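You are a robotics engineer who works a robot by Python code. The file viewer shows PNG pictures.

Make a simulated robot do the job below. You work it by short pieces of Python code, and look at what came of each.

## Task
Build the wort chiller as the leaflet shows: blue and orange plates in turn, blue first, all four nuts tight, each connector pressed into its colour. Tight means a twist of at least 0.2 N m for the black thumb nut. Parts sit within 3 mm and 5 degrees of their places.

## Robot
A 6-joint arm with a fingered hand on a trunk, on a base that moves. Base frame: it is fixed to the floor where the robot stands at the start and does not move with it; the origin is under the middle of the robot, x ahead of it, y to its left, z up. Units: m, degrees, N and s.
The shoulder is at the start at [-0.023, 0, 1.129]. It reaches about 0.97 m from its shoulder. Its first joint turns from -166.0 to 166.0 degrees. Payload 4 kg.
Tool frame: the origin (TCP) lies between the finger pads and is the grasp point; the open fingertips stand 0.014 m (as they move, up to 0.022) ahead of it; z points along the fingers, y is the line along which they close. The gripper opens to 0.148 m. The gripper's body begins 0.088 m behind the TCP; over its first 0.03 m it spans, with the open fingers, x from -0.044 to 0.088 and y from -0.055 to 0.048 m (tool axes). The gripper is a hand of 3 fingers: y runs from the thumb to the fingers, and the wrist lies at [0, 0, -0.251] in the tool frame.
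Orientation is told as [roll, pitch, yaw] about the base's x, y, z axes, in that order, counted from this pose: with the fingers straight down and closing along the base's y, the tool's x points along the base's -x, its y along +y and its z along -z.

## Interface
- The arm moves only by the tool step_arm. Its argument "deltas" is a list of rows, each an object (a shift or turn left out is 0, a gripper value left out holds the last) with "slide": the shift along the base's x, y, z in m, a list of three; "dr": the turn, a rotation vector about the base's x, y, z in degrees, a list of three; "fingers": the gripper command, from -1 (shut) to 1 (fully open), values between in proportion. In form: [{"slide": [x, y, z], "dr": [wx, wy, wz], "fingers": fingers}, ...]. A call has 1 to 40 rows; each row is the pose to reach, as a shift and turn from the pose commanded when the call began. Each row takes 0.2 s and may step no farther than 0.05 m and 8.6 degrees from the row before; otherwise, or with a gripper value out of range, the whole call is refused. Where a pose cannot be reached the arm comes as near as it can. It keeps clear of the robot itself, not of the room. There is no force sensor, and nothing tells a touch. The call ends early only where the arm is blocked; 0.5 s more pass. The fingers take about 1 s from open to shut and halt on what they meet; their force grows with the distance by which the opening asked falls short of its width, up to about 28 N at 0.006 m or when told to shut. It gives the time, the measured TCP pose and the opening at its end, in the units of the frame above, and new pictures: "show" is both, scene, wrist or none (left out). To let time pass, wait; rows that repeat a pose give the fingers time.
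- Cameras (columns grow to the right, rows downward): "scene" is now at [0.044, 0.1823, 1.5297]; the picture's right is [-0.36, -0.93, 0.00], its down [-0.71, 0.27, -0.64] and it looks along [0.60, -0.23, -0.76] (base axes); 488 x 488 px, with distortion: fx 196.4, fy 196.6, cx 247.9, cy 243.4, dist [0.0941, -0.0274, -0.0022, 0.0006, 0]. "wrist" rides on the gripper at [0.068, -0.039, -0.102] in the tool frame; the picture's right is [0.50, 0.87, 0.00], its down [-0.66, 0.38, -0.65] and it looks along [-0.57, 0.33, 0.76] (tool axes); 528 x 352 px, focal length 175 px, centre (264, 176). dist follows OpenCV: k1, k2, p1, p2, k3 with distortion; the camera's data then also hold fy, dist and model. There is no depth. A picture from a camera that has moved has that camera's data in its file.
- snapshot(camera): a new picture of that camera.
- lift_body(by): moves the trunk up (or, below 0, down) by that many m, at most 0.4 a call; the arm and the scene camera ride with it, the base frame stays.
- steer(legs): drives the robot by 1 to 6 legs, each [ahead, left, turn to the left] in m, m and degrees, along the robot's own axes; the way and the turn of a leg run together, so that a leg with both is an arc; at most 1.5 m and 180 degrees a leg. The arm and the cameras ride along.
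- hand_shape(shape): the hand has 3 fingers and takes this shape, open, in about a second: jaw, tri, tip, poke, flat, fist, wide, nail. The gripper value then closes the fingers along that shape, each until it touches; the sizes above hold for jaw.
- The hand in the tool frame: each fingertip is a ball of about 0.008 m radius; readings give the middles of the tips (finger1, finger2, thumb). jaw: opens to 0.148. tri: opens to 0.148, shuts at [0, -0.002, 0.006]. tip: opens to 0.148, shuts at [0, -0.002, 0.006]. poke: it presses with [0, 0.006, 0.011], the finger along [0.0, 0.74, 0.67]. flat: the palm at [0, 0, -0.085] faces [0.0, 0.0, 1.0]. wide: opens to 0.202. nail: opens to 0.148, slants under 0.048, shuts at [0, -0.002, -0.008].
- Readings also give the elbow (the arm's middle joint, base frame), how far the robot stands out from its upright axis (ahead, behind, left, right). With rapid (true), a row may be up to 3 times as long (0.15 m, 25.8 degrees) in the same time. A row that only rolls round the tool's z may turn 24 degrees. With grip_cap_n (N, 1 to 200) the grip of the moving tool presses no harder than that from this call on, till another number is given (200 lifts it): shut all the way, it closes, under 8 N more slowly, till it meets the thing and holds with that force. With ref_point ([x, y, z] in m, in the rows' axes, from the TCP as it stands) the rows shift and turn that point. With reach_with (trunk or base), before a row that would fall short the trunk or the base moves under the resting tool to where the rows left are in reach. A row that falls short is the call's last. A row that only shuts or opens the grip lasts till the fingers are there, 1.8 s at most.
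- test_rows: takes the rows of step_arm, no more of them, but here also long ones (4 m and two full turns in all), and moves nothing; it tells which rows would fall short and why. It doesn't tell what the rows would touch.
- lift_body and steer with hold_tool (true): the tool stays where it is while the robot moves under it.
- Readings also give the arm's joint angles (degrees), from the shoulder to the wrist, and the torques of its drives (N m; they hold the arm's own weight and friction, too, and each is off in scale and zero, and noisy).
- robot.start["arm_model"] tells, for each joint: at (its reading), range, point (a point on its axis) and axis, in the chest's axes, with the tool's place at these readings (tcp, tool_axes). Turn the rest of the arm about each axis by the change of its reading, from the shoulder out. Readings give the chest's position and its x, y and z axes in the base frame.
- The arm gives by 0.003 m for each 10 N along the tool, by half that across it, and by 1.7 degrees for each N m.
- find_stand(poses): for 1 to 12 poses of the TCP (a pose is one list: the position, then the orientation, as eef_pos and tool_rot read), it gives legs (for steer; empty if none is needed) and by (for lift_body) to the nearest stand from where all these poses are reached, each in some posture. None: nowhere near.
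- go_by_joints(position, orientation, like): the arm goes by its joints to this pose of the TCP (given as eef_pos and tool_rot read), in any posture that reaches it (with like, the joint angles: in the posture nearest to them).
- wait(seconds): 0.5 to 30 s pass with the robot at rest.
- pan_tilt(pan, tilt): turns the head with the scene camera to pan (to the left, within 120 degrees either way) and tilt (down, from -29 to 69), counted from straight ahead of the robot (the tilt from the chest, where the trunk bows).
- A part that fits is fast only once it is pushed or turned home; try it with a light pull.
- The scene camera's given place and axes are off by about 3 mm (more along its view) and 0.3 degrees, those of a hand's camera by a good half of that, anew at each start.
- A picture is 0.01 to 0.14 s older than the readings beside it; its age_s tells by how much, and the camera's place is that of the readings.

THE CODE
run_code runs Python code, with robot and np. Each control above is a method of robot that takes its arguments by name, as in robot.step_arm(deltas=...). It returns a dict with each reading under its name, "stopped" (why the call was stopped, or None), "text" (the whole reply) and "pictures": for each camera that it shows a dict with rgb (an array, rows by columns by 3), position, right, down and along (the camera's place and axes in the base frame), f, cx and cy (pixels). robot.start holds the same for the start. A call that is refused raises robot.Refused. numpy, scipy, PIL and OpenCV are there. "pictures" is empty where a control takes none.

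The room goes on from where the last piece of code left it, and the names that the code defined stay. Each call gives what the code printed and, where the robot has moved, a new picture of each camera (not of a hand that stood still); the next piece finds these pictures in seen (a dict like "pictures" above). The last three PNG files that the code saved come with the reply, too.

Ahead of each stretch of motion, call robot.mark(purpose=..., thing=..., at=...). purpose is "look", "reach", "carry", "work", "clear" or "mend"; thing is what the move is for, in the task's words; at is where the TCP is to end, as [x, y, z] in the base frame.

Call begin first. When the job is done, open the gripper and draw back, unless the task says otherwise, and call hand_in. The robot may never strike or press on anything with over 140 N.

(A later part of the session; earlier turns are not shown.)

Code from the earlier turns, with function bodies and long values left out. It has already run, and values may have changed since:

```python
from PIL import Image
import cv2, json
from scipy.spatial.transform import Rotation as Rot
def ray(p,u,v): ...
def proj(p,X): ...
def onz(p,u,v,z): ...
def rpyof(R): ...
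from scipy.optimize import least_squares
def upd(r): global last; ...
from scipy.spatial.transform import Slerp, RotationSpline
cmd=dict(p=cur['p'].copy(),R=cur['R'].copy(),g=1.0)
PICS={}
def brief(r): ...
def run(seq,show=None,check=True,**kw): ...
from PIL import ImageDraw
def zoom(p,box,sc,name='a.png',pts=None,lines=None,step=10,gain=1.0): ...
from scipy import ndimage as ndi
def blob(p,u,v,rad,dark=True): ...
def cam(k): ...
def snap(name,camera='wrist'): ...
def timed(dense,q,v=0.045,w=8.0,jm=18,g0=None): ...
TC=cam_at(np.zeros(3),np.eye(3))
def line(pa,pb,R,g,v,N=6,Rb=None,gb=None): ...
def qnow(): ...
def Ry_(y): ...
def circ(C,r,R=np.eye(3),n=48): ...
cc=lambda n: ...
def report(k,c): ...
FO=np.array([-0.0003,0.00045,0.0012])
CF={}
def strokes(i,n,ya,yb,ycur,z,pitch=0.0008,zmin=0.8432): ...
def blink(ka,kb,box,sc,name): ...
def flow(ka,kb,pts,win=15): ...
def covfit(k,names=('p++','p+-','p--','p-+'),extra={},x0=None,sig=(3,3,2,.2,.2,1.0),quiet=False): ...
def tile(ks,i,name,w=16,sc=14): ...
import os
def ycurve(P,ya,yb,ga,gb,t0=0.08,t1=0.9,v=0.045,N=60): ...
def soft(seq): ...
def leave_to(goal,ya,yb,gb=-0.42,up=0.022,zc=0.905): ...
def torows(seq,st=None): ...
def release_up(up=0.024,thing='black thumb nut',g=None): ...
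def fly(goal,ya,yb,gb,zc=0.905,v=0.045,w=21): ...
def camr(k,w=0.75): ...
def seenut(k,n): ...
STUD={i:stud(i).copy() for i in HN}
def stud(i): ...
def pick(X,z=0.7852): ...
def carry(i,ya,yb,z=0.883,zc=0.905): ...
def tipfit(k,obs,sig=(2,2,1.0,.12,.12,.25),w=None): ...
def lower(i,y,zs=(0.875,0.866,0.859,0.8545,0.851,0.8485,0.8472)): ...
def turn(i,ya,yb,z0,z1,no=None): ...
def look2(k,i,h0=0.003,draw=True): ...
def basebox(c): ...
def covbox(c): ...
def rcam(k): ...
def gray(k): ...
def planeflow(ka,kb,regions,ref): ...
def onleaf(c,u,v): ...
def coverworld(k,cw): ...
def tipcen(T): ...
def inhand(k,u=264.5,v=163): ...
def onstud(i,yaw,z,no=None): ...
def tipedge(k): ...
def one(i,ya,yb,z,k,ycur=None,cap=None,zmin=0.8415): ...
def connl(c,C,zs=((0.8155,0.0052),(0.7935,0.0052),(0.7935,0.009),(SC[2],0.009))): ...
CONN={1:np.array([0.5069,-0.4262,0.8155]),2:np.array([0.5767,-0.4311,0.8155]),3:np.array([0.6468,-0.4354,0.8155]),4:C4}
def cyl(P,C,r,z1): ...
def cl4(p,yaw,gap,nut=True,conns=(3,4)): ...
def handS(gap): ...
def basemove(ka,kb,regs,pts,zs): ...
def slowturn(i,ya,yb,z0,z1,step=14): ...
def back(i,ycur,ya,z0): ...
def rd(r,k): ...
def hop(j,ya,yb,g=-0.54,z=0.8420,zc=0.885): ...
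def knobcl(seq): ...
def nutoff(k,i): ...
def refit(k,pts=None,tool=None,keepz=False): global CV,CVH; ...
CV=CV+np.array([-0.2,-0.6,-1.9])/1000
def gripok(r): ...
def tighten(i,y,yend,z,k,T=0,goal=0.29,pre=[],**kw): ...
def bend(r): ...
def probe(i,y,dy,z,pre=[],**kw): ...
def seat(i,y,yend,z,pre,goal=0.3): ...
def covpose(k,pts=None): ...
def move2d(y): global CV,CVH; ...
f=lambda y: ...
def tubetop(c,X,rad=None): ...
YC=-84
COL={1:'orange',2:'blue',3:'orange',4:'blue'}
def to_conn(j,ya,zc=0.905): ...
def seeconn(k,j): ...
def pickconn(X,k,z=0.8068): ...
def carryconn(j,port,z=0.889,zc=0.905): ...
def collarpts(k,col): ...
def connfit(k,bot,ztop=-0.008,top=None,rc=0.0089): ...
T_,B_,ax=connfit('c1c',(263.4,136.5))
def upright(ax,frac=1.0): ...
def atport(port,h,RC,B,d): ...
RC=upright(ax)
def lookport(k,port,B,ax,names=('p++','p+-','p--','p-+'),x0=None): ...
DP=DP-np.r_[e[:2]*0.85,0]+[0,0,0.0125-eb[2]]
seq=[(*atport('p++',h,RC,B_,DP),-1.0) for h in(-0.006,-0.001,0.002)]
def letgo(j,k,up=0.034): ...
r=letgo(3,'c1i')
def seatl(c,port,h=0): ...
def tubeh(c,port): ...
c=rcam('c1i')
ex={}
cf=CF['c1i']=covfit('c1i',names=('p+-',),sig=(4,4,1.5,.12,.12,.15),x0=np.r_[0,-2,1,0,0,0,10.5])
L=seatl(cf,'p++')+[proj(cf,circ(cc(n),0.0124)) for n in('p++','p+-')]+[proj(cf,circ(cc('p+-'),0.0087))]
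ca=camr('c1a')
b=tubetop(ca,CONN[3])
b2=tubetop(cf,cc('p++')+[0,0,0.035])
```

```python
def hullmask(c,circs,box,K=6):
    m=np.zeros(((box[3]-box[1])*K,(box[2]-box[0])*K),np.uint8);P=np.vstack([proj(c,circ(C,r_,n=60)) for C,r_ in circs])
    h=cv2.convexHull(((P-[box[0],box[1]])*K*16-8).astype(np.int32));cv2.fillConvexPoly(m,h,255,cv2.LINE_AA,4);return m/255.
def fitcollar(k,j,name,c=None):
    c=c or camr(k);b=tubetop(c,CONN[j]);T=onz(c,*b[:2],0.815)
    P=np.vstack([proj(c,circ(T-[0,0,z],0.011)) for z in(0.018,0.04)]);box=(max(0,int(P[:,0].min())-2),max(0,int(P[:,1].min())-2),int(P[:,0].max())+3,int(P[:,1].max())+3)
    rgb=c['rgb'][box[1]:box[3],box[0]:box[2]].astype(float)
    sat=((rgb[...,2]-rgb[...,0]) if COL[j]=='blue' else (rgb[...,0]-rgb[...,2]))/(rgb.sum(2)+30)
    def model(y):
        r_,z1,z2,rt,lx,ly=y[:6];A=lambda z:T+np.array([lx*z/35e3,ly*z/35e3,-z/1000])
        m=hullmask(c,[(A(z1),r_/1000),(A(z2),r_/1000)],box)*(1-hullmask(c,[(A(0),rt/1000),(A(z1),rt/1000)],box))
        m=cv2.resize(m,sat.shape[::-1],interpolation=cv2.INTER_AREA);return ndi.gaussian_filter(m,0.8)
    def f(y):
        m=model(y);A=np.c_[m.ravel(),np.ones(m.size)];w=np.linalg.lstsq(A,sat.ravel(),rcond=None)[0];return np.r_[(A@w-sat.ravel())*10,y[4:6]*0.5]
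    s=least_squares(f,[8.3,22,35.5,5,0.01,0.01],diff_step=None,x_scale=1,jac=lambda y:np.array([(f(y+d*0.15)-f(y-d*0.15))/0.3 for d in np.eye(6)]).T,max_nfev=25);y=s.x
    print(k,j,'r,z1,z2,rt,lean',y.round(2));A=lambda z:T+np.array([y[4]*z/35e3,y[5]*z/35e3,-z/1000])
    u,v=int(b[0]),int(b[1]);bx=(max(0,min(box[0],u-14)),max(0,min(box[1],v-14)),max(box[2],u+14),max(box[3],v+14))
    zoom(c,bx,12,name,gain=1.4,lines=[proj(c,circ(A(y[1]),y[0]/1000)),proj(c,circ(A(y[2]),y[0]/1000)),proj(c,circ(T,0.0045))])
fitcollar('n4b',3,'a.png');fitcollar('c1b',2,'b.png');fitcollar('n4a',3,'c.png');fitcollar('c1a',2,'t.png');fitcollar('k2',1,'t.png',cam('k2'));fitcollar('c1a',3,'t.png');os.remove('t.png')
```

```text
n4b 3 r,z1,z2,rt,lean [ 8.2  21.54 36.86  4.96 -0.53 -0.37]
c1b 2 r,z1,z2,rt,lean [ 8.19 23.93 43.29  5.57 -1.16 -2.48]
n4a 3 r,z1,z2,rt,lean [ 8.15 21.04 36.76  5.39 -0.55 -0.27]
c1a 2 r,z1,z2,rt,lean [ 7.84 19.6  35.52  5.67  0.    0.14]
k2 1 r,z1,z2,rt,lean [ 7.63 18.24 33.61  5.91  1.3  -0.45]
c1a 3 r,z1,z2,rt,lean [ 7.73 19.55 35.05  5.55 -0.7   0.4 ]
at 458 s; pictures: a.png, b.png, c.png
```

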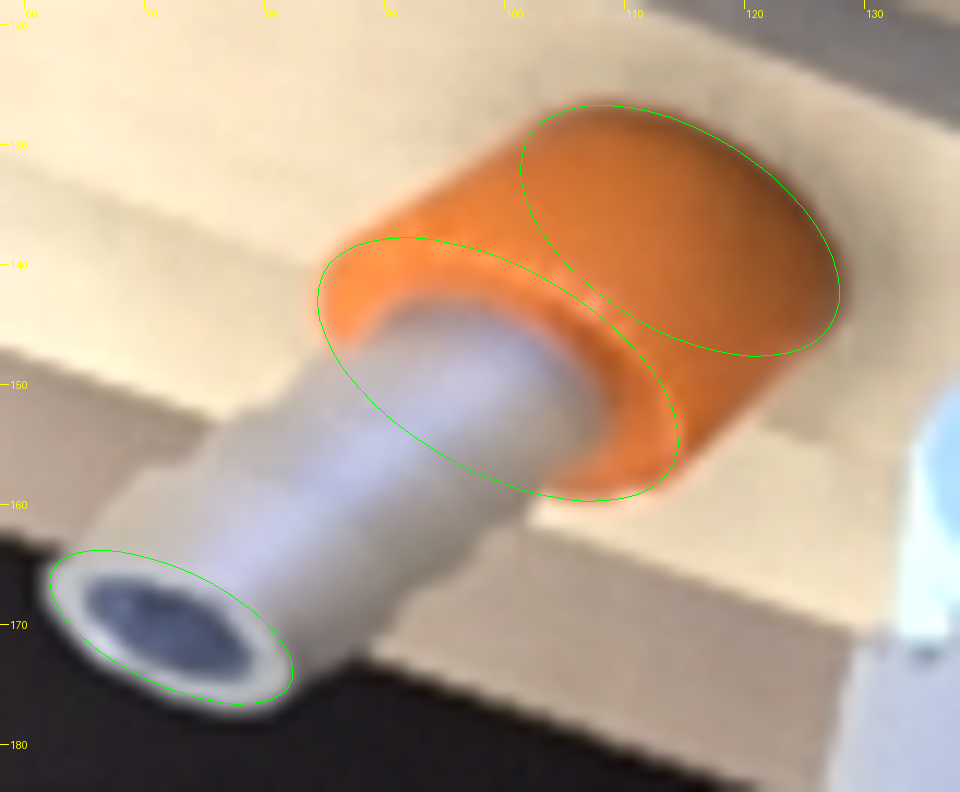

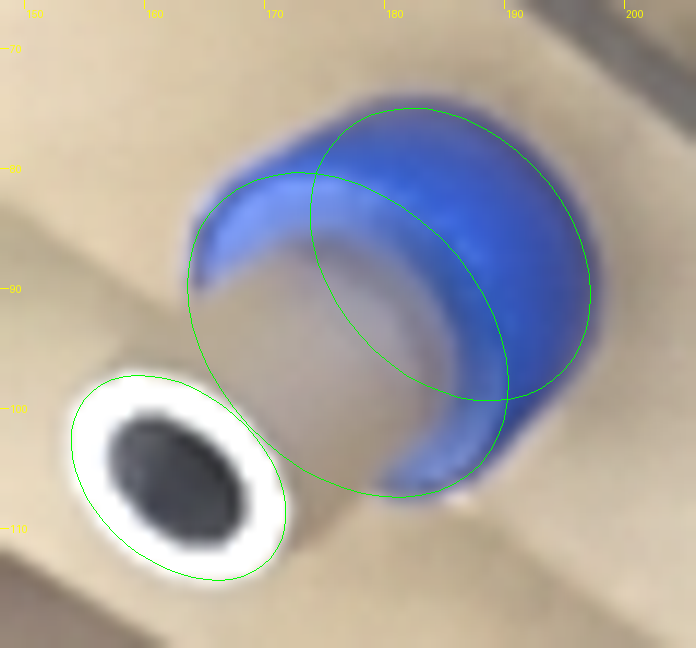

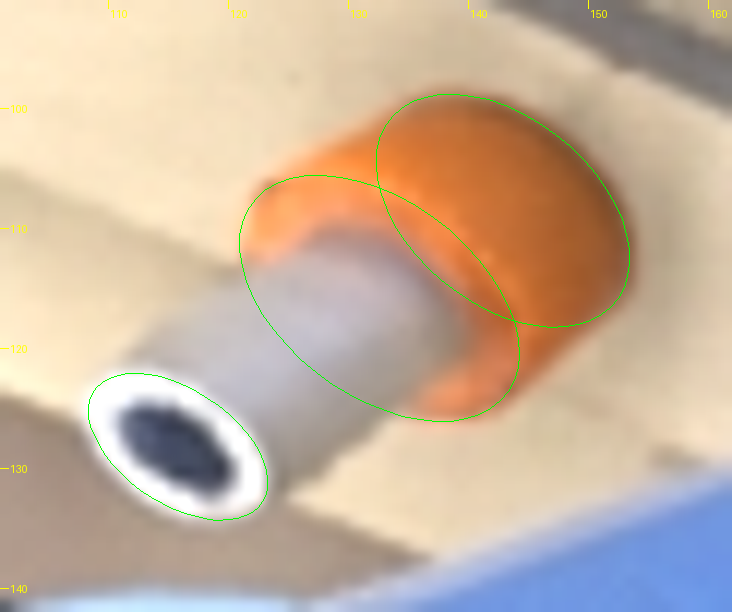

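```python
CV=CV+np.array([-0.0006,0.0018,0]);
for i in STUD:STUD[i]=STUD[i]+np.array([-0.0006,0.0018,0])*0.3
seq=to_conn(4,YC,zc=0.905);r=run(seq);X=seeconn('c2a',4)
```

```text
15 [ 16.   55.7  63.6   2.5  53.7 -28.7] stack:59 stack:73 racks:90 racks:91 racks:90 racks:89 racks:87 racks:87 racks:101 rim:102 conn:78 conn:44 conn:22 conn:13 conn:10
[(0.082, 0.893), (0.039, 0.896), (-0.004, 0.897), (-0.046, 0.898), (-0.089, 0.897), (-0.132, 0.896), (-0.174, 0.894), (-0.217, 0.892), (-0.259, 0.888), (-0.302, 0.884), (-0.344, 0.877), (-0.386, 0.868), (-0.425, 0.853), (-0.436, 0.844), (-0.44, 0.841)]
t=461.3 p=[0.7169, -0.4405, 0.8414] rot=[-0.2, 0.4, -83.9] gap=0.0266 q=[16.1, 55.8, 0.0, 63.2, 2.7, 54.2, -28.9] stopped=None err mm [-0.3 -0.4  0.2] deg 0.46
conn 4 (np.float64(265.63), np.float64(146.91), np.float64(34.1)) [ 0.7185 -0.4403  0.815 ] was [ 0.7175 -0.4406  0.815 ]
at 461 s; pictures: scene, wrist, a.png
```

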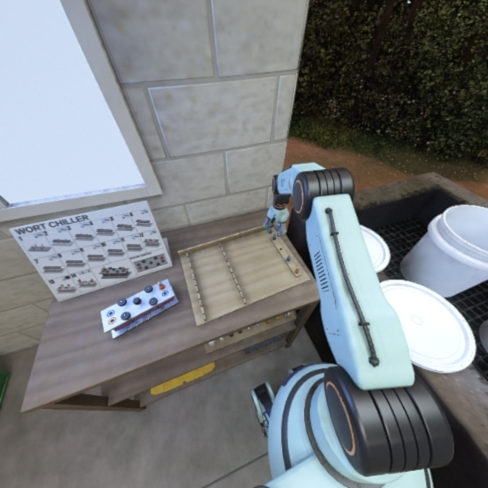

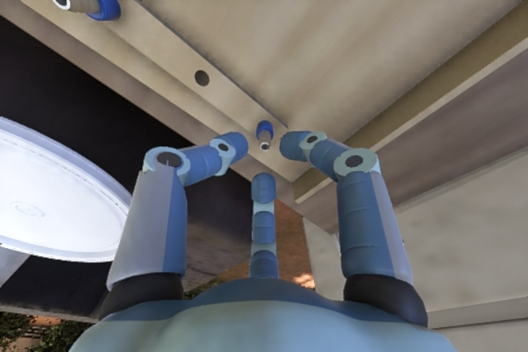

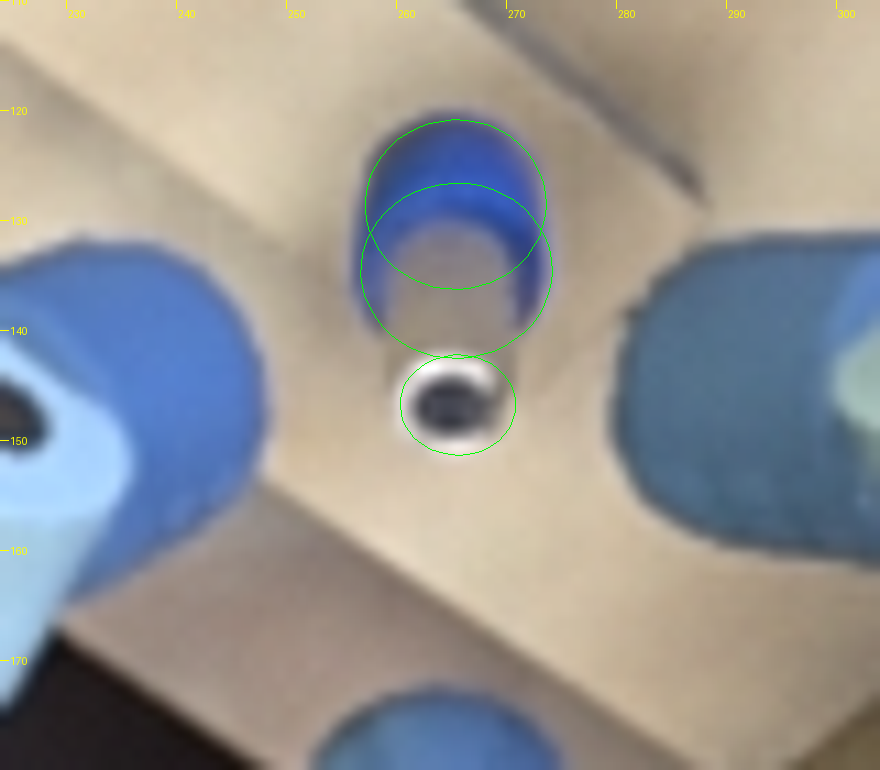

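```python
def pickconn(X,k,z=0.8066):
    p0=cmd['p'].copy();R=cmd['R'];pg=np.r_[X[:2],z]-R@np.array([-0.0001,0.0013,0])+FO
    seq=[(np.r_[(p0+(pg-p0)*min(1,2*t))[:2],(p0+(pg-p0)*t)[2]],R,g) for t,g in((0.28,-0.63),(0.6,-0.66),(0.86,-0.7),(1,-0.74))]+[(pg,R,-0.76),(pg,R,-1.0)]
    r=run(seq,grip_cap_n=16);print(r['fingertips'],(tipcen(r['fingertips'])*1000).round(1),r['joint torques']);snap(k);zoom(camr(k),(224,125,304,195),8,'c.png',gain=1.4);return r
def carryconn(j,port,z=0.889,zc=0.905,late=0.7):
    p0=cmd['p'].copy();R=cmd['R'];goal=np.r_[cc(port)[:2],z];robot.mark(purpose='carry',thing=COL[j]+' connector',at=[float(goal[0]),float(goal[1]),0.853])
    p1=p0+[0,0,0.028];d=goal-p1;d[2]=0
    P=[p1,np.r_[(p1+0.02*d)[:2],zc-0.008],np.r_[(p1+late*d)[:2],zc+0.012],goal]
    dense=[(p0,R,-1,0.008)]+line(p0,p0+[0,0,0.014],R,-1,0.008)+line(p0+[0,0,0.014],p1,R,-1,0.016)+ycurve(P,YC,YC,-1,-1,v=0.043)
    seq,Q=timed(dense,qnow(),v=0.045,w=8,jm=18);seq=soft(seq)
    print(len(seq),Q[-1].round(1),[tuple(map(float,p.round(3))) for p,R,g in seq[-9:]]);return seq
r=pickconn(np.array([0.7179,-0.4405]),'c2b')
seq=carryconn(4,'p-+',zc=0.94,late=0.93)
```

```text
t=463.2 p=[0.7162, -0.4406, 0.8079] rot=[-0.1, 0.3, -83.9] gap=0.0172 q=[16.0, 59.0, 0.0, 62.6, 2.7, 51.5, -28.9] stopped=None err mm [-0.1 -0.5  0.1] deg 0.33
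[[0.0084, 0.0037, 0.0022], [-0.0083, 0.0053, 0.002], [-0.0001, -0.0103, 0.0027]] [-0.4 -0.5] [-0.12, -24.56, -0.79, -6.14, 0.09, 0.11, -0.07]
23 [-47.7  73.5  22.1  -5.6  79.5  37.2] [(0.67, 0.026, 0.925), (0.666, 0.068, 0.925), (0.662, 0.109, 0.923), (0.658, 0.15, 0.921), (0.654, 0.191, 0.916), (0.65, 0.232, 0.91), (0.647, 0.27, 0.897), (0.646, 0.277, 0.891), (0.646, 0.28, 0.889)]
at 463 s; pictures: scene, wrist, c.png
```

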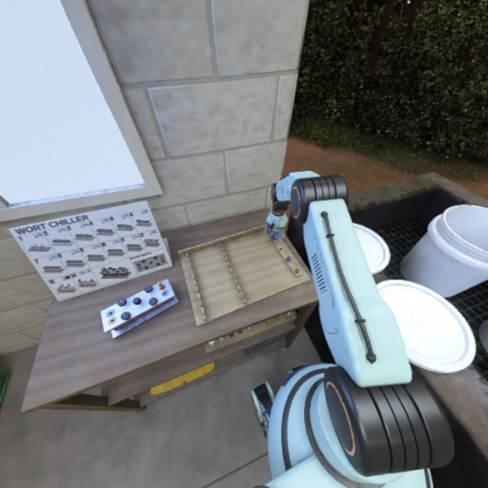

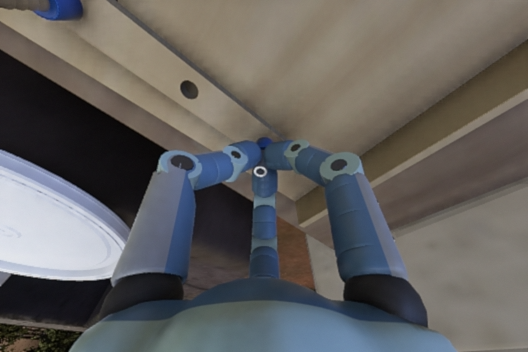

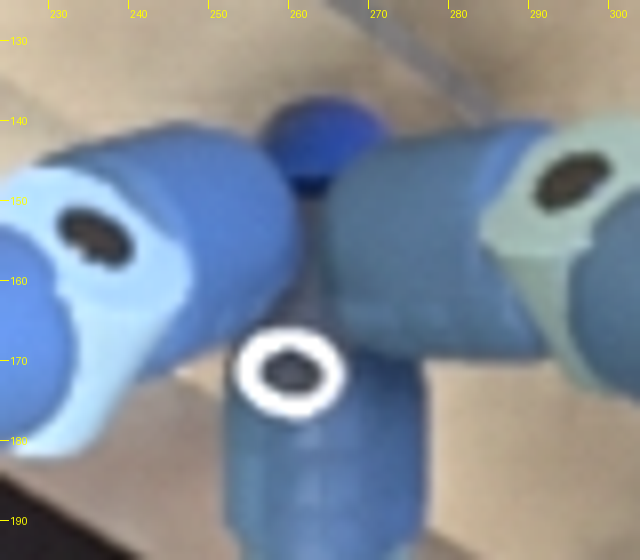

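```python
print(len(seq)); 
for s in seq: print(s if not isinstance(s,tuple) else [np.round(x,4) if np.ndim(x)<2 else '' for x in s])
print(cmd)
```

```text
23
[array([ 0.7163, -0.4401,  0.812 ]), '', np.float64(-1.0)]
[array([ 0.7163, -0.4401,  0.8197]), '', np.float64(-1.0)]
[array([ 0.7163, -0.4401,  0.8331]), '', np.float64(-1.0)]
[array([ 0.7142, -0.4191,  0.8615]), '', np.float64(-1.0)]
[array([ 0.7106, -0.3818,  0.8787]), '', np.float64(-1.0)]
[array([ 0.7067, -0.3422,  0.8903]), '', np.float64(-1.0)]
[array([ 0.7027, -0.3019,  0.8991]), '', np.float64(-1.0)]
[array([ 0.6987, -0.2613,  0.9059]), '', np.float64(-1.0)]
[array([ 0.6947, -0.2204,  0.9114]), '', np.float64(-1.0)]
[array([ 0.6907, -0.1794,  0.9158]), '', np.float64(-1.0)]
[array([ 0.6866, -0.1383,  0.9192]), '', np.float64(-1.0)]
[array([ 0.6826, -0.0972,  0.9219]), '', np.float64(-1.0)]
[array([ 0.6785, -0.056 ,  0.9238]), '', np.float64(-1.0)]
[array([ 0.6745, -0.0148,  0.9249]), '', np.float64(-1.0)]
[array([0.6704, 0.0264, 0.9252]), '', np.float64(-1.0)]
[array([0.6664, 0.0677, 0.9247]), '', np.float64(-1.0)]
[array([0.6623, 0.1089, 0.9233]), '', np.float64(-1.0)]
[array([0.6583, 0.15  , 0.9206]), '', np.float64(-1.0)]
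[array([0.6542, 0.191 , 0.9164]), '', np.float64(-1.0)]
[array([0.6503, 0.2316, 0.9095]), '', np.float64(-1.0)]
[array([0.6465, 0.2696, 0.897 ]), '', np.float64(-1.0)]
[array([0.6458, 0.2774, 0.891 ]), '', np.float64(-1.0)]
[array([0.6455, 0.28  , 0.889 ]), '', np.float64(-1.0)]
{'p': array([ 0.7163, -0.4401,  0.8078]), 'R': array([[-0.1045,  0.9945,  0.    ],
       [ 0.9945,  0.1045,  0.    ],
       [ 0.    ,  0.    , -1.    ]]), 'g': -1.0}
at 463 s; pictures: none, as the robot has not moved
```

```python
robot.mark(purpose='carry',thing='blue connector',at=[float(cc('p-+')[0]),float(cc('p-+')[1]),0.853])
r=run(seq);print(r['fingertips'],(tipcen(r['fingertips'])*1000).round(1),r['joint torques'])
snap('c2c');zoom(rcam('c2c'),(224,112,304,192),10,'a.png',gain=1.3)
```

```text
t=468.2 p=[0.6461, 0.2784, 0.889] rot=[-0.2, 0.2, -83.9] gap=0.0173 q=[-47.6, 74.1, 0.0, 21.0, -5.3, 80.1, 36.9] stopped=None err mm [ 0.6 -1.6  0. ] deg 0.3
[[0.0068, 0.0047, 0.0023], [-0.0083, 0.0053, 0.002], [-0.0001, -0.0103, 0.0027]] [-1.  -0.8] [-2.97, -26.74, -0.67, -7.07, 0.11, -0.01, -0.09]
at 468 s; pictures: scene, wrist, a.png
```

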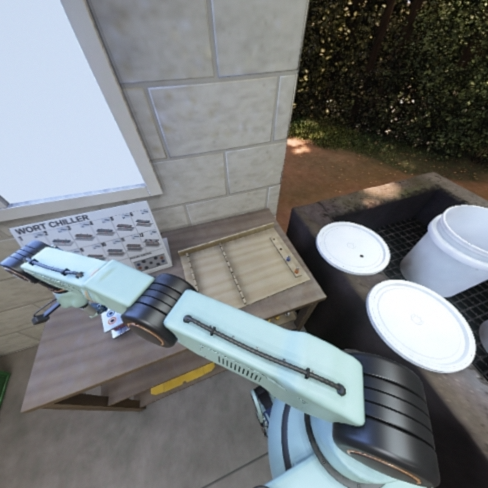

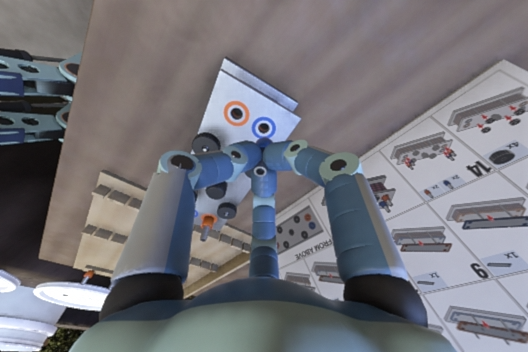

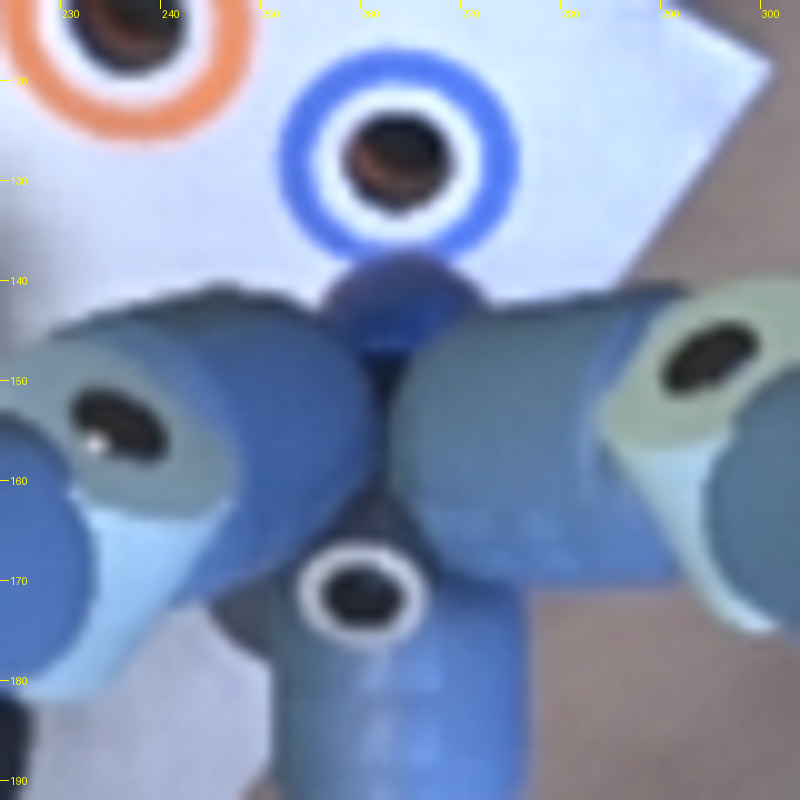

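```python
k='c2c'
ct=dict(TC,rgb=PICS[k]['rgb']);b=blob(ct,260,171,5);print(b)
T_,B_,ax=connfit(k,(264.0,136.8),top=b[:2])
CF[k]=cf=covfit(k,names=('p--','p-+'),sig=(4,4,1.5,.15,.15,.5));report(k,cf)
zoom(ct,(244,128,284,182),16,'a.png',gain=1.3,lines=[proj(ct,circ(B_,0.0089)),proj(ct,circ(B_,0.0081)),proj(ct,circ(B_-ax*0.0145,0.0081)),proj(ct,circ(T_,0.0045))])
zoom(cf,(214,95,294,150),11,'b.png',lines=[proj(cf,circ(cc(n),r_)) for n in ('p--','p-+') for r_ in(0.0056,0.0105)])
```

```text
(np.float64(260.18), np.float64(171.82), np.float64(33.6))
top [260.2 171.8] [-1.22 -2.   -8.  ] bottom [-0.12  0.43 27.  ] lean [1.8 4. ] at grip [-0.8  -1.08  5.26] tips [-0.98 -0.81]
covfit c2c [-0.77  1.69  0.62 -0.01  0.01  0.08 10.41] {'p--': 36, 'p-+': 31} rms px 0.04
c2c fit-cam [-0.2  1.6  0.5] fit-eef [-1.3  2.5  0.7] fit-cmd [-0.7  1.   0.7] rot [ -0.14   0.1  -83.88]
at 468 s; pictures: a.png, b.png
```

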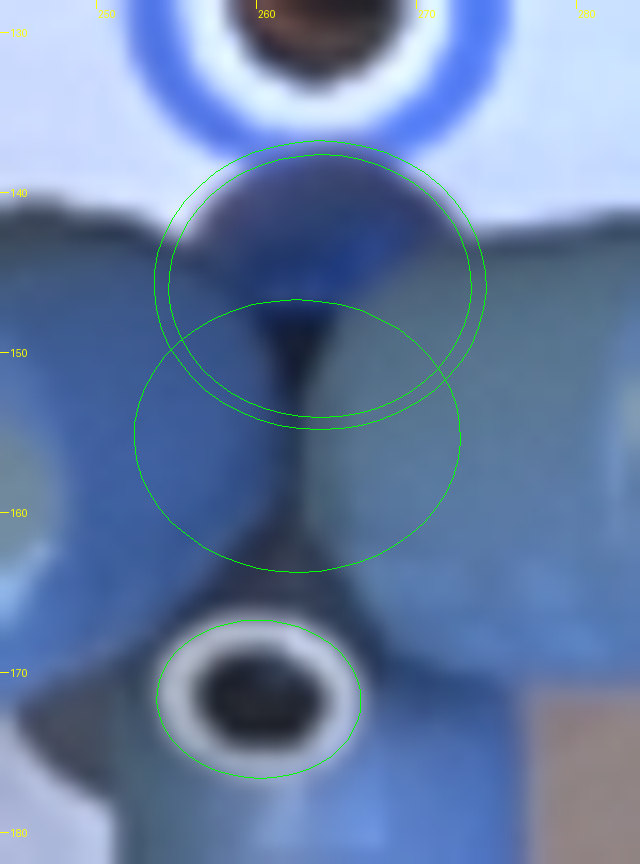

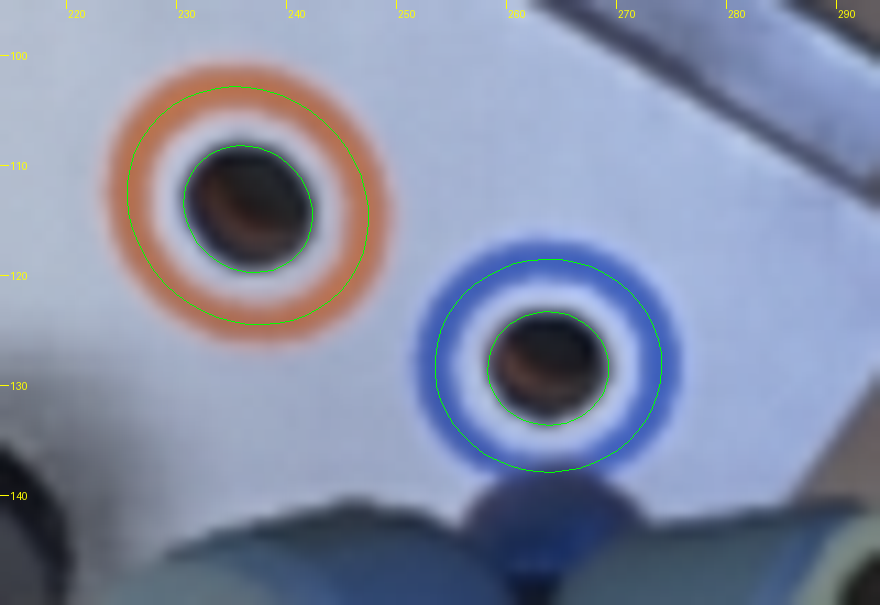

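```python
print([k for k in PICS if str(k).startswith('c')])
ks=[k for k in PICS if str(k).startswith('c1')]
ims=[]
for k in ks[:8]+['c2a','c2b','c2c']:
    if k not in PICS: continue
    im=Image.fromarray(np.clip(PICS[k]['rgb']*1.3,0,255).astype(np.uint8)).crop((246,124,282,184)).resize((36*7,60*7),Image.BICUBIC)
    d=ImageDraw.Draw(im);d.text((3,3),k,fill=(255,255,0));ims.append(im)
W=Image.new('RGB',(252*6,420*2))
for i,im in enumerate(ims):W.paste(im,((i%6)*252,(i//6)*420))
W.save('a.png')
```

```text
['c1a', 'c1b', 'c1c', 'c1d', 'c1e', 'c1f', 'c1g', 'c1h', 'c1i', 'c2a', 'c2b', 'c2c']
at 468 s; pictures: a.png
```

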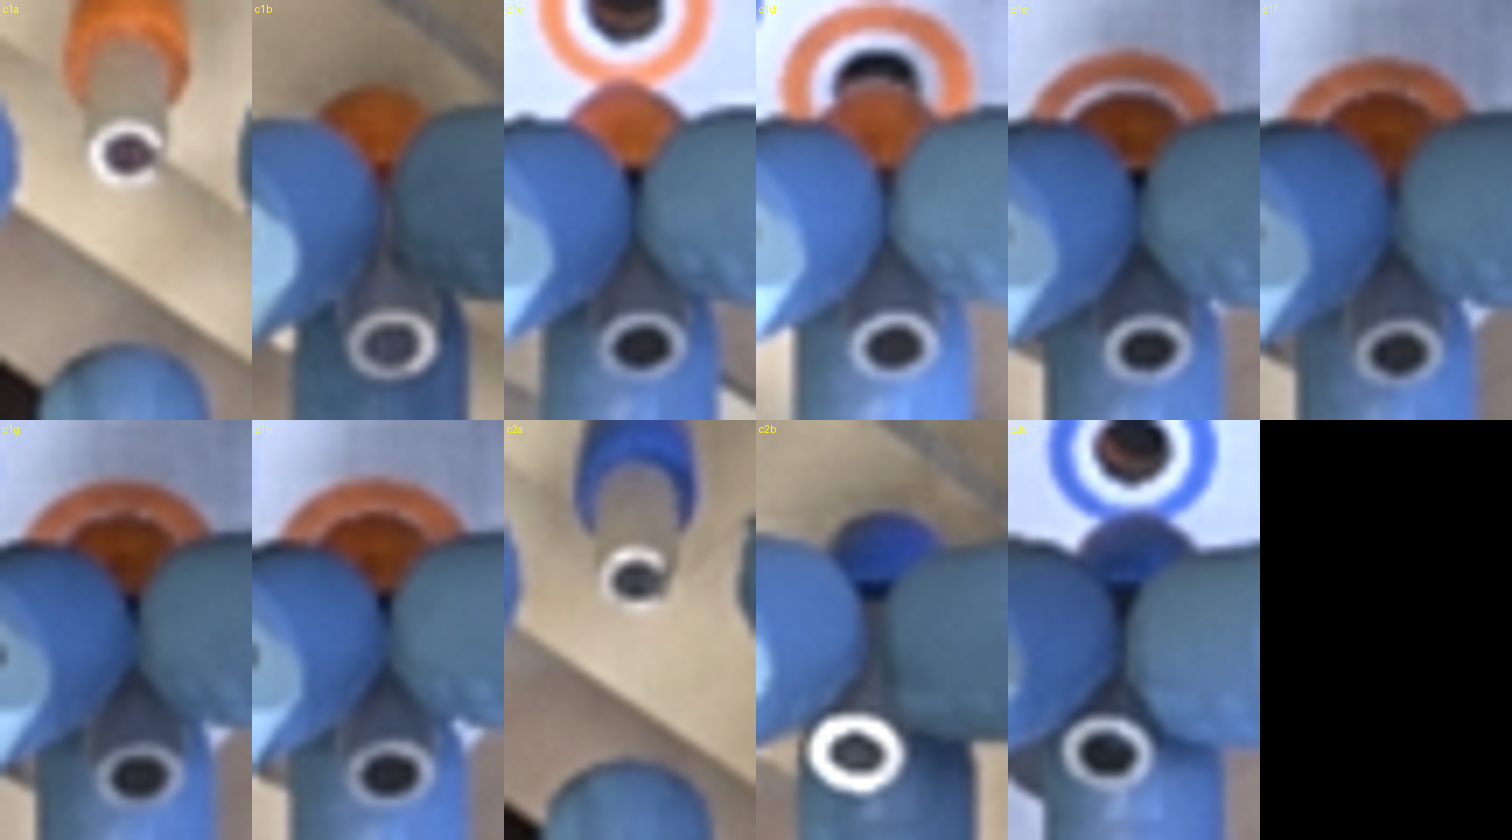

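```python
T_,B_,ax=connfit('c2c',(264.3,137.1),top=b[:2],rc=0.0085)
RC=upright(ax);print(rpyof(RC))
DP=np.array([0.0010,-0.0017,-0.0007])
port='p-+'
pg,_=atport(port,0.0125,RC,B_,DP);p0=cmd['p'].copy();R0=cmd['R'].copy()
sl=Slerp([0,1],Rot.from_matrix([R0,RC]))
seq=[(p0+(pg-p0)*np.array([min(1,1.3*t),min(1,1.3*t),t]),sl(min(1,1.3*t)).as_matrix(),-1) for t in (0.35,0.7,0.9,1)]
print(pg,robot.test_rows(deltas=torows([(atport(port,-0.012,RC,B_,DP)[0],RC,-1)]))['text'][:300])
r=run(seq)
e,eb=lookport('c2d',port,B_,ax,names=('p--','p-+'))
```

```text
top [260.2 171.8] [-1.22 -2.   -8.  ] bottom [ 0.12  0.59 27.  ] lean [2.2 4.2] at grip [-0.71 -1.02  5.25] tips [-0.98 -0.81]
[ -4.2255  -2.1793 -83.9196]
[0.6478 0.2793 0.8655] would fall short: row 1 (row 1: the arm is stretched; short by 0.042 m and 4.0 degrees; no clear posture reaches the last pose from here; it does with the base 0.071 m ahead and 0.071 to the left; it does with the tool turned by [23.0, -19.0, -1.0] degrees about the base axes; with reach_with the ro
NOT RUN: would fall short: row 1, 2, 3, 4 (row 1: the arm is stretched; short by 0.006 m and 2.0 degrees; no clear posture reaches the last pose from here; it does with the base 0.071 m ahead and 0.071 to the left; it does with the tool turned by [23.0, -19.0, -1.0] degrees about the base axes; with reach_with the robot looks for a place from which the rows are in reach)
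fingertips at the last pose, as now bent (base frame): [[0.652, 0.286, 0.862], [0.654, 0.271, 0.863], [0.637, 0.278, 0.863]]
covfit c2d [-0.77  1.7   0.63 -0.    0.01  0.08 10.42] {'p--': 36, 'p-+': 31} rms px 0.04
c2d fit-cam [-0.2  1.6  0.5] fit-eef [-1.3  2.5  0.7] fit-cmd [-0.7  1.   0.7] rot [0.09 0.15 0.13]
spigot tip - port [ 0.29  1.57 28.03] collar - port [-0.25  1.19 36.  ]
at 468 s; pictures: scene, wrist, a.png
```

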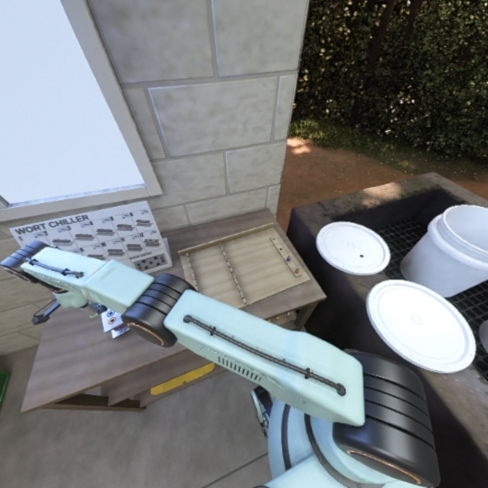

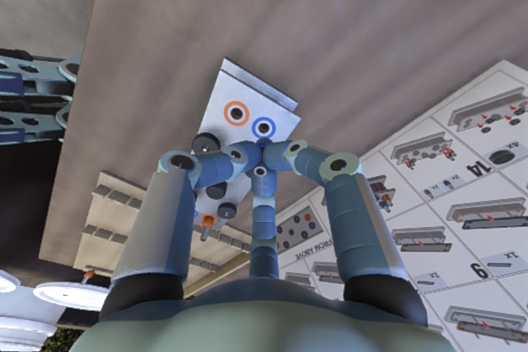

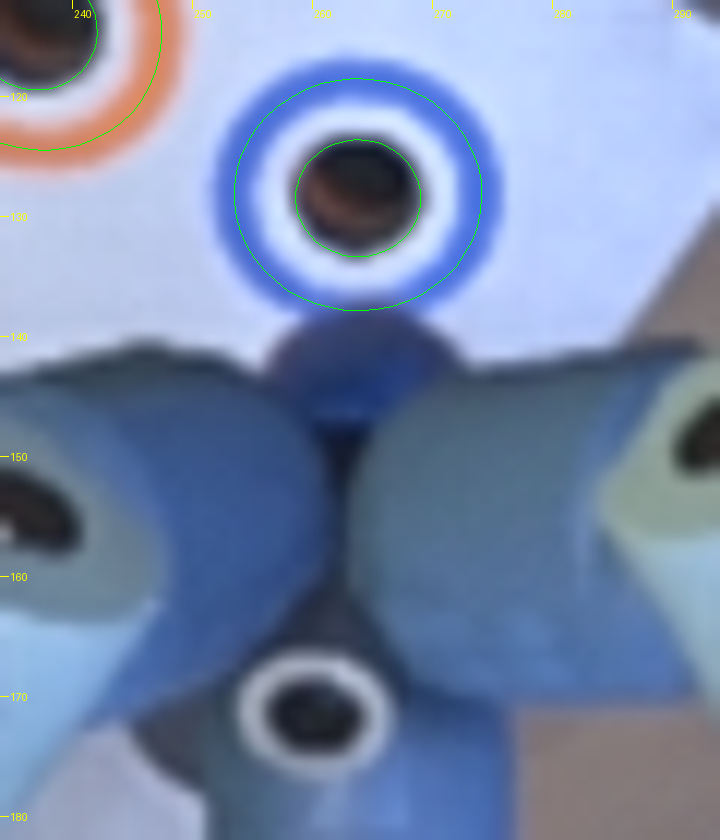

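```python
import types,dis
R0=np.diag([-1.,1,-1])
print(rpyof(cmd['R']),rpyof(Ry_(YC)))
names={'b','k','cf','ct','ims','W','d','im','ks','f','s','i','sl','p0','pg','port','e','eb','R0','r','seq'}
def gl(code):
    o=set()
    for ins in dis.get_instructions(code):
        if ins.opname=='LOAD_GLOBAL':o.add(ins.argval)
    for c_ in code.co_consts:
        if isinstance(c_,types.CodeType):o|=gl(c_)
    return o
for n_,f_ in list(globals().items()):
    if isinstance(f_,types.FunctionType) and f_.__globals__ is globals():
        u=gl(f_.__code__)&names
        if u:print(n_,u)
print({k_:v for k_,v in last.items() if k_ not in('pictures','text')})
```

```text
[  0.   0. -84.] [  0.   0. -84.]
Rof {'R0'}
rpyof {'R0'}
chest_for {'s'}
{'stopped': None, 'time': 468.2, 'eef_pos': [0.6461, 0.2784, 0.889], 'tool_rot': [-0.2, 0.2, -83.9], 'finger_gap': 0.0173, 'shape': 'tri', 'fingertips': [[0.0068, 0.0047, 0.0023], [-0.0083, 0.0053, 0.002], [-0.0001, -0.0103, 0.0027]], 'joint angles': [-47.6, 74.1, 0.0, 21.0, -5.3, 80.1, 36.9], 'joint torques': [-2.97, -26.74, -0.67, -7.07, 0.11, -0.01, -0.09], 'elbow': [0.3897, 0.0445, 1.164], "joints allow a turn about the tool's z of": [130.0, -210.0], 'trunk travel left (down, up)': [-0.278, 0.039], 'robot x, y, heading': [0.1351, -0.2064, -5.3], 'stands out': [0.521, 0.276, 0.616, 0.26], 'chest position': [0.081, -0.2008, 1.1325], 'chest axes': [[0.9875, -0.0912, -0.1288], [0.0919, 0.9958, -0.0002], [0.1283, -0.0117, 0.9917]], 'head pan, tilt': [-21.1, 49.9]}
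at 468 s; pictures: none, as the robot has not moved
```

```python
s=robot.start
robot.mark(purpose='carry',thing='blue connector',at=[float(cc('p-+')[0]),float(cc('p-+')[1]),0.853])
r=upd(robot.steer(legs=[[0,0.06,0]],hold_tool=True));print(r['text'][:900])
print(brief(r),r['robot x, y, heading'])
```

```text
time: 470.3
eef_pos: [0.6463, 0.2787, 0.8893]
tool_rot: [0.0, 0.2, -83.8]
finger_gap: 0.0173
shape: tri
fingertips: [[0.0083, 0.0036, 0.0014], [-0.0083, 0.0053, 0.002], [-0.0001, -0.0103, 0.0027]]
joint angles: [-44.1, 58.5, 0.0, 52.6, -5.5, 63.7, 34.9]
joint torques: [-3.09, -24.39, -0.67, -7.12, 0.08, 0.15, -0.05]
elbow: [0.3979, 0.0681, 1.2564]
trunk travel left (down, up): [-0.278, 0.039]
robot x, y, heading: [0.1383, -0.1462, -5.1]
stands out: [0.524, 0.276, 0.556, 0.26]
chest position: [0.0867, -0.1411, 1.1336]
chest axes: [[0.9876, -0.0893, -0.1288], [0.09, 0.9959, -0.0003], [0.1283, -0.0113, 0.9917]]
head pan, tilt: [-21.1, 49.9]
t=470.3 p=[0.6463, 0.2787, 0.8893] rot=[0.0, 0.2, -83.8] gap=0.0173 q=[-44.1, 58.5, 0.0, 52.6, -5.5, 63.7, 34.9] stopped=None [0.1383, -0.1462, -5.1]
at 470 s; pictures: scene, wrist
```

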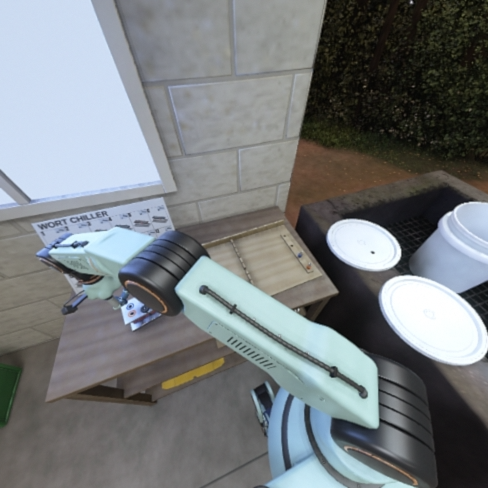

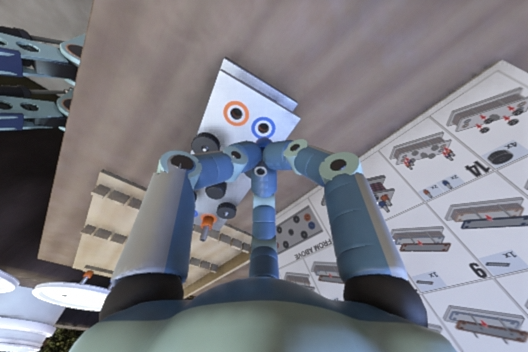

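```python
k='c2d';snap(k)
ct=dict(TC,rgb=PICS[k]['rgb']);b=blob(ct,260,171,5);print(b,PICS[k]['tips'])
CF[k]=cf=covfit(k,names=('p--','p-+'),sig=(4,4,1.5,.15,.15,.5));report(k,cf)
T_,B_,ax=connfit(k,(264.3,137.1),top=b[:2],rc=0.0085)
zoom(ct,(244,128,284,182),16,'a.png',gain=1.3,lines=[proj(ct,circ(B_,0.0085)),proj(ct,circ(T_,0.0045))])
print(robot.test_rows(deltas=[{'slide':[0,0,0]}])['text'])
print(robot.test_rows(deltas=torows([(atport('p-+',-0.012,RC,B_,DP)[0],RC,-1)]))['text'][:300])
```

```text
(np.float64(260.52), np.float64(171.79), np.float64(34.2)) [[0.0083, 0.0036, 0.0014], [-0.0083, 0.0053, 0.002], [-0.0001, -0.0103, 0.0027]]
covfit c2d [-0.74  1.85  0.72 -0.01  0.02  0.18 10.43] {'p--': 36, 'p-+': 30} rms px 0.04
c2d fit-cam [-0.2  1.7  0.5] fit-eef [-1.4  2.6  0.7] fit-cmd [-0.6  1.3  1. ] rot [ -0.07   0.12 -83.7 ]
top [260.5 171.8] [-1.07 -1.81 -8.  ] bottom [ 0.12  0.59 27.  ] lean [1.9 3.9] at grip [-0.62 -0.9   5.26] tips [-0.51 -0.56]
every row is in reach
fingertips at the last pose, as now bent (base frame): [[0.649, 0.287, 0.887], [0.652, 0.272, 0.887], [0.635, 0.278, 0.886]]
every row is in reach
fingertips at the last pose, as now bent (base frame): [[0.651, 0.287, 0.839], [0.654, 0.271, 0.839], [0.637, 0.277, 0.839]]
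at 470 s; pictures: scene, wrist, a.png
```

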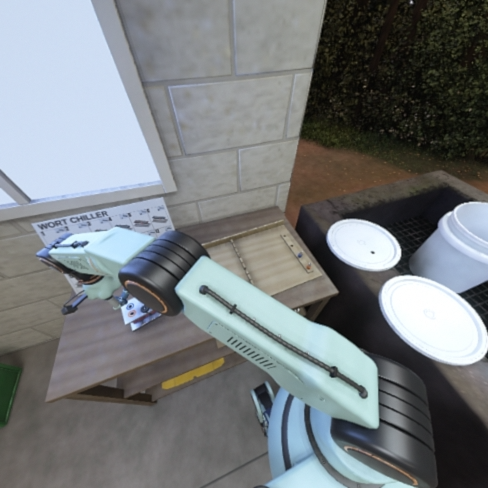

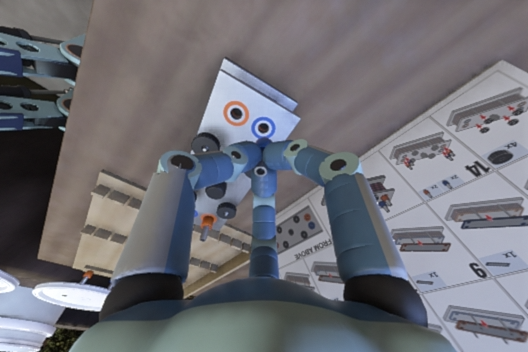

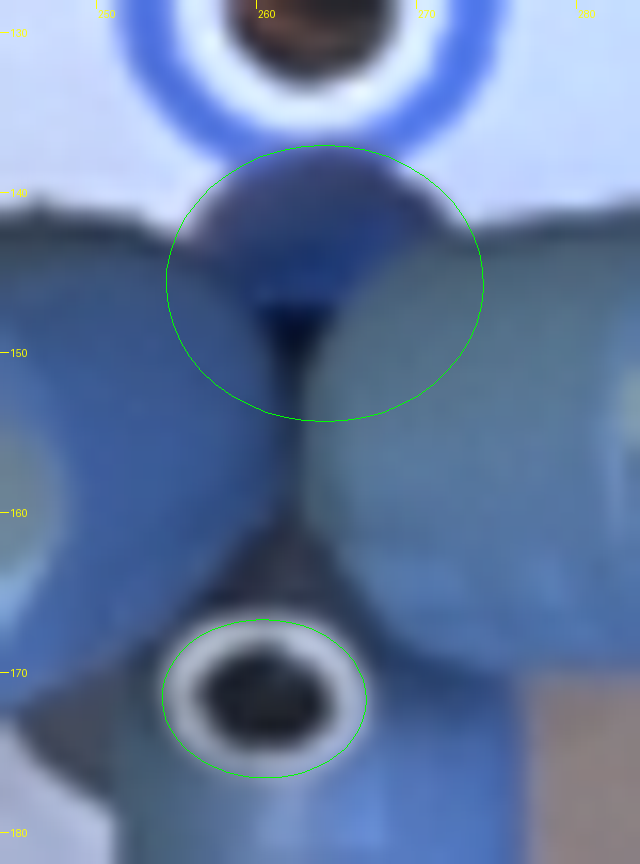

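```python
T_,B_,ax=connfit('c2d',(264.0,137.0),top=b[:2],rc=0.0085)
RC=upright(ax);print(rpyof(RC))
DP=np.array([0.0010,-0.0019,-0.0008]);port='p-+'
def tohover(port,RC,B,DP,h=0.0125):
    pg,_=atport(port,h,RC,B,DP);p0=cmd['p'].copy();Ra=cmd['R'].copy()
    sl=Slerp([0,1],Rot.from_matrix([Ra,RC]))
    return run([(p0+(pg-p0)*np.array([min(1,1.3*t),min(1,1.3*t),t]),sl(min(1,1.3*t)).as_matrix(),-1) for t in (0.35,0.7,0.9,1)])
r=tohover(port,RC,B_,DP);print(r['fingertips'],r['joint torques'])
e,eb=lookport('c2e',port,B_,ax,names=('p--','p-+'))
print(blob(dict(TC,rgb=PICS['c2e']['rgb']),260,171,5))
```

```text
top [260.5 171.8] [-1.07 -1.81 -8.  ] bottom [ 0.07  0.32 27.  ] lean [1.9 3.5] at grip [-0.64 -1.    5.27] tips [-0.51 -0.56]
[ -3.4733  -1.8677 -83.9434]
t=471.5 p=[0.6485, 0.2789, 0.8653] rot=[-3.4, -1.6, -83.8] gap=0.0173 q=[-43.7, 64.5, 0.0, 44.2, -5.0, 69.7, 34.1] stopped=None err mm [ 0.8 -0.1 -0.1] deg 0.31
[[0.0083, 0.0036, 0.0014], [-0.0083, 0.0053, 0.002], [-0.0001, -0.0103, 0.0027]] [-3.47, -25.29, -0.78, -7.11, 0.14, 0.18, -0.05]
covfit c2e [-1.74  1.26  0.59 -0.    0.01  0.03 10.44] {'p--': 36, 'p-+': 20} rms px 0.04
c2e fit-cam [-1.2  2.   0.3] fit-eef [-2.4  1.   0.7] fit-cmd [-1.6  0.8  0.7] rot [ -3.42  -1.71 -83.84]
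spigot tip - port [-0.57 -0.96  4.38] collar - port [-0.58 -0.99 12.38]
(np.float64(260.49), np.float64(171.74), np.float64(34.3))
at 471 s; pictures: scene, wrist, a.png
```

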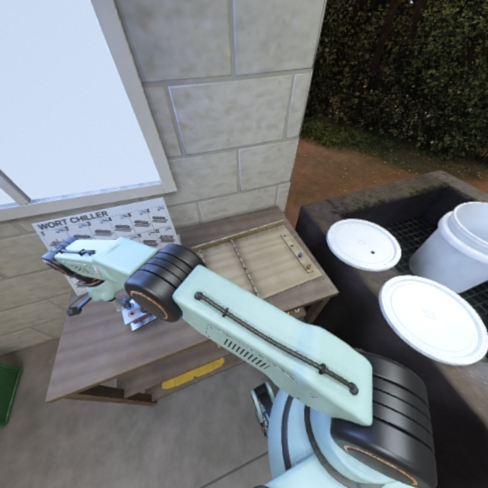

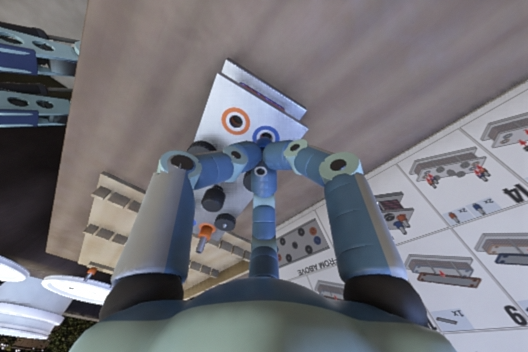

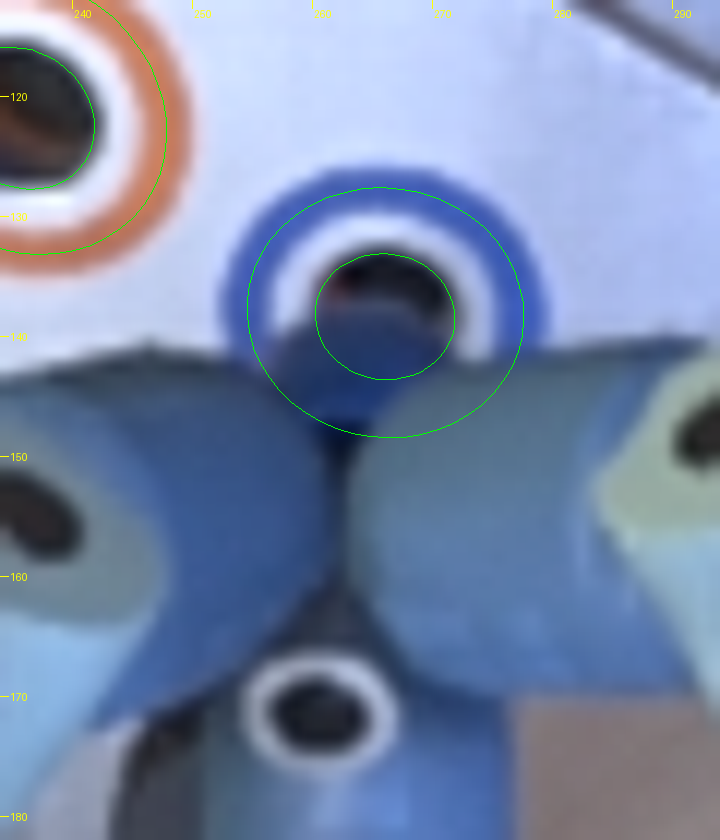

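```python
DP=DP-np.r_[e[:2]*0.9,0]+[0,0,0.0125-eb[2]];print(DP*1000)
tq0=np.array(last['joint torques'])
r=run([(atport(port,h,RC,B_,DP)[0],RC,-1) for h in (0.0105,0.008,0.005,0.002)],check=False);print(r['fingertips'],(np.array(r['joint torques'])-tq0).round(2))
e,eb=lookport('c2f',port,B_,ax,names=('p--','p-+'))
print(blob(dict(TC,rgb=PICS['c2f']['rgb']),260,171,5))
```

```text
[ 1.5157 -1.0343 -0.6776]
t=472.5 p=[0.6488, 0.2791, 0.8584] rot=[-3.2, -1.5, -83.8] gap=0.0176 q=[-43.6, 65.7, 0.0, 42.8, -4.9, 69.8, 34.0] stopped=None err mm [ 0.6 -0.8  3.4] deg 0.48
[[0.0071, 0.004, 0.0012], [-0.0083, 0.0053, 0.002], [-0.0001, -0.0103, 0.0027]] [ 1.24  4.31 -0.02  2.12 -0.19 -0.09 -0.07]
covfit c2f [-0.75  1.98  2.82 -0.   -0.01 -0.27 10.47] {'p--': 36, 'p-+': 17} rms px 0.07
c2f fit-cam [-0.7  2.1  1.3] fit-eef [-1.1  2.3  1.9] fit-cmd [-0.5  1.5  5.3] rot [ -3.34  -1.63 -84.14]
spigot tip - port [ 1.07  0.65 -1.38] collar - port [1.06 0.61 6.62]
(np.float64(261.62), np.float64(172.93), np.float64(31.1))
at 473 s; pictures: scene, wrist, a.png
```

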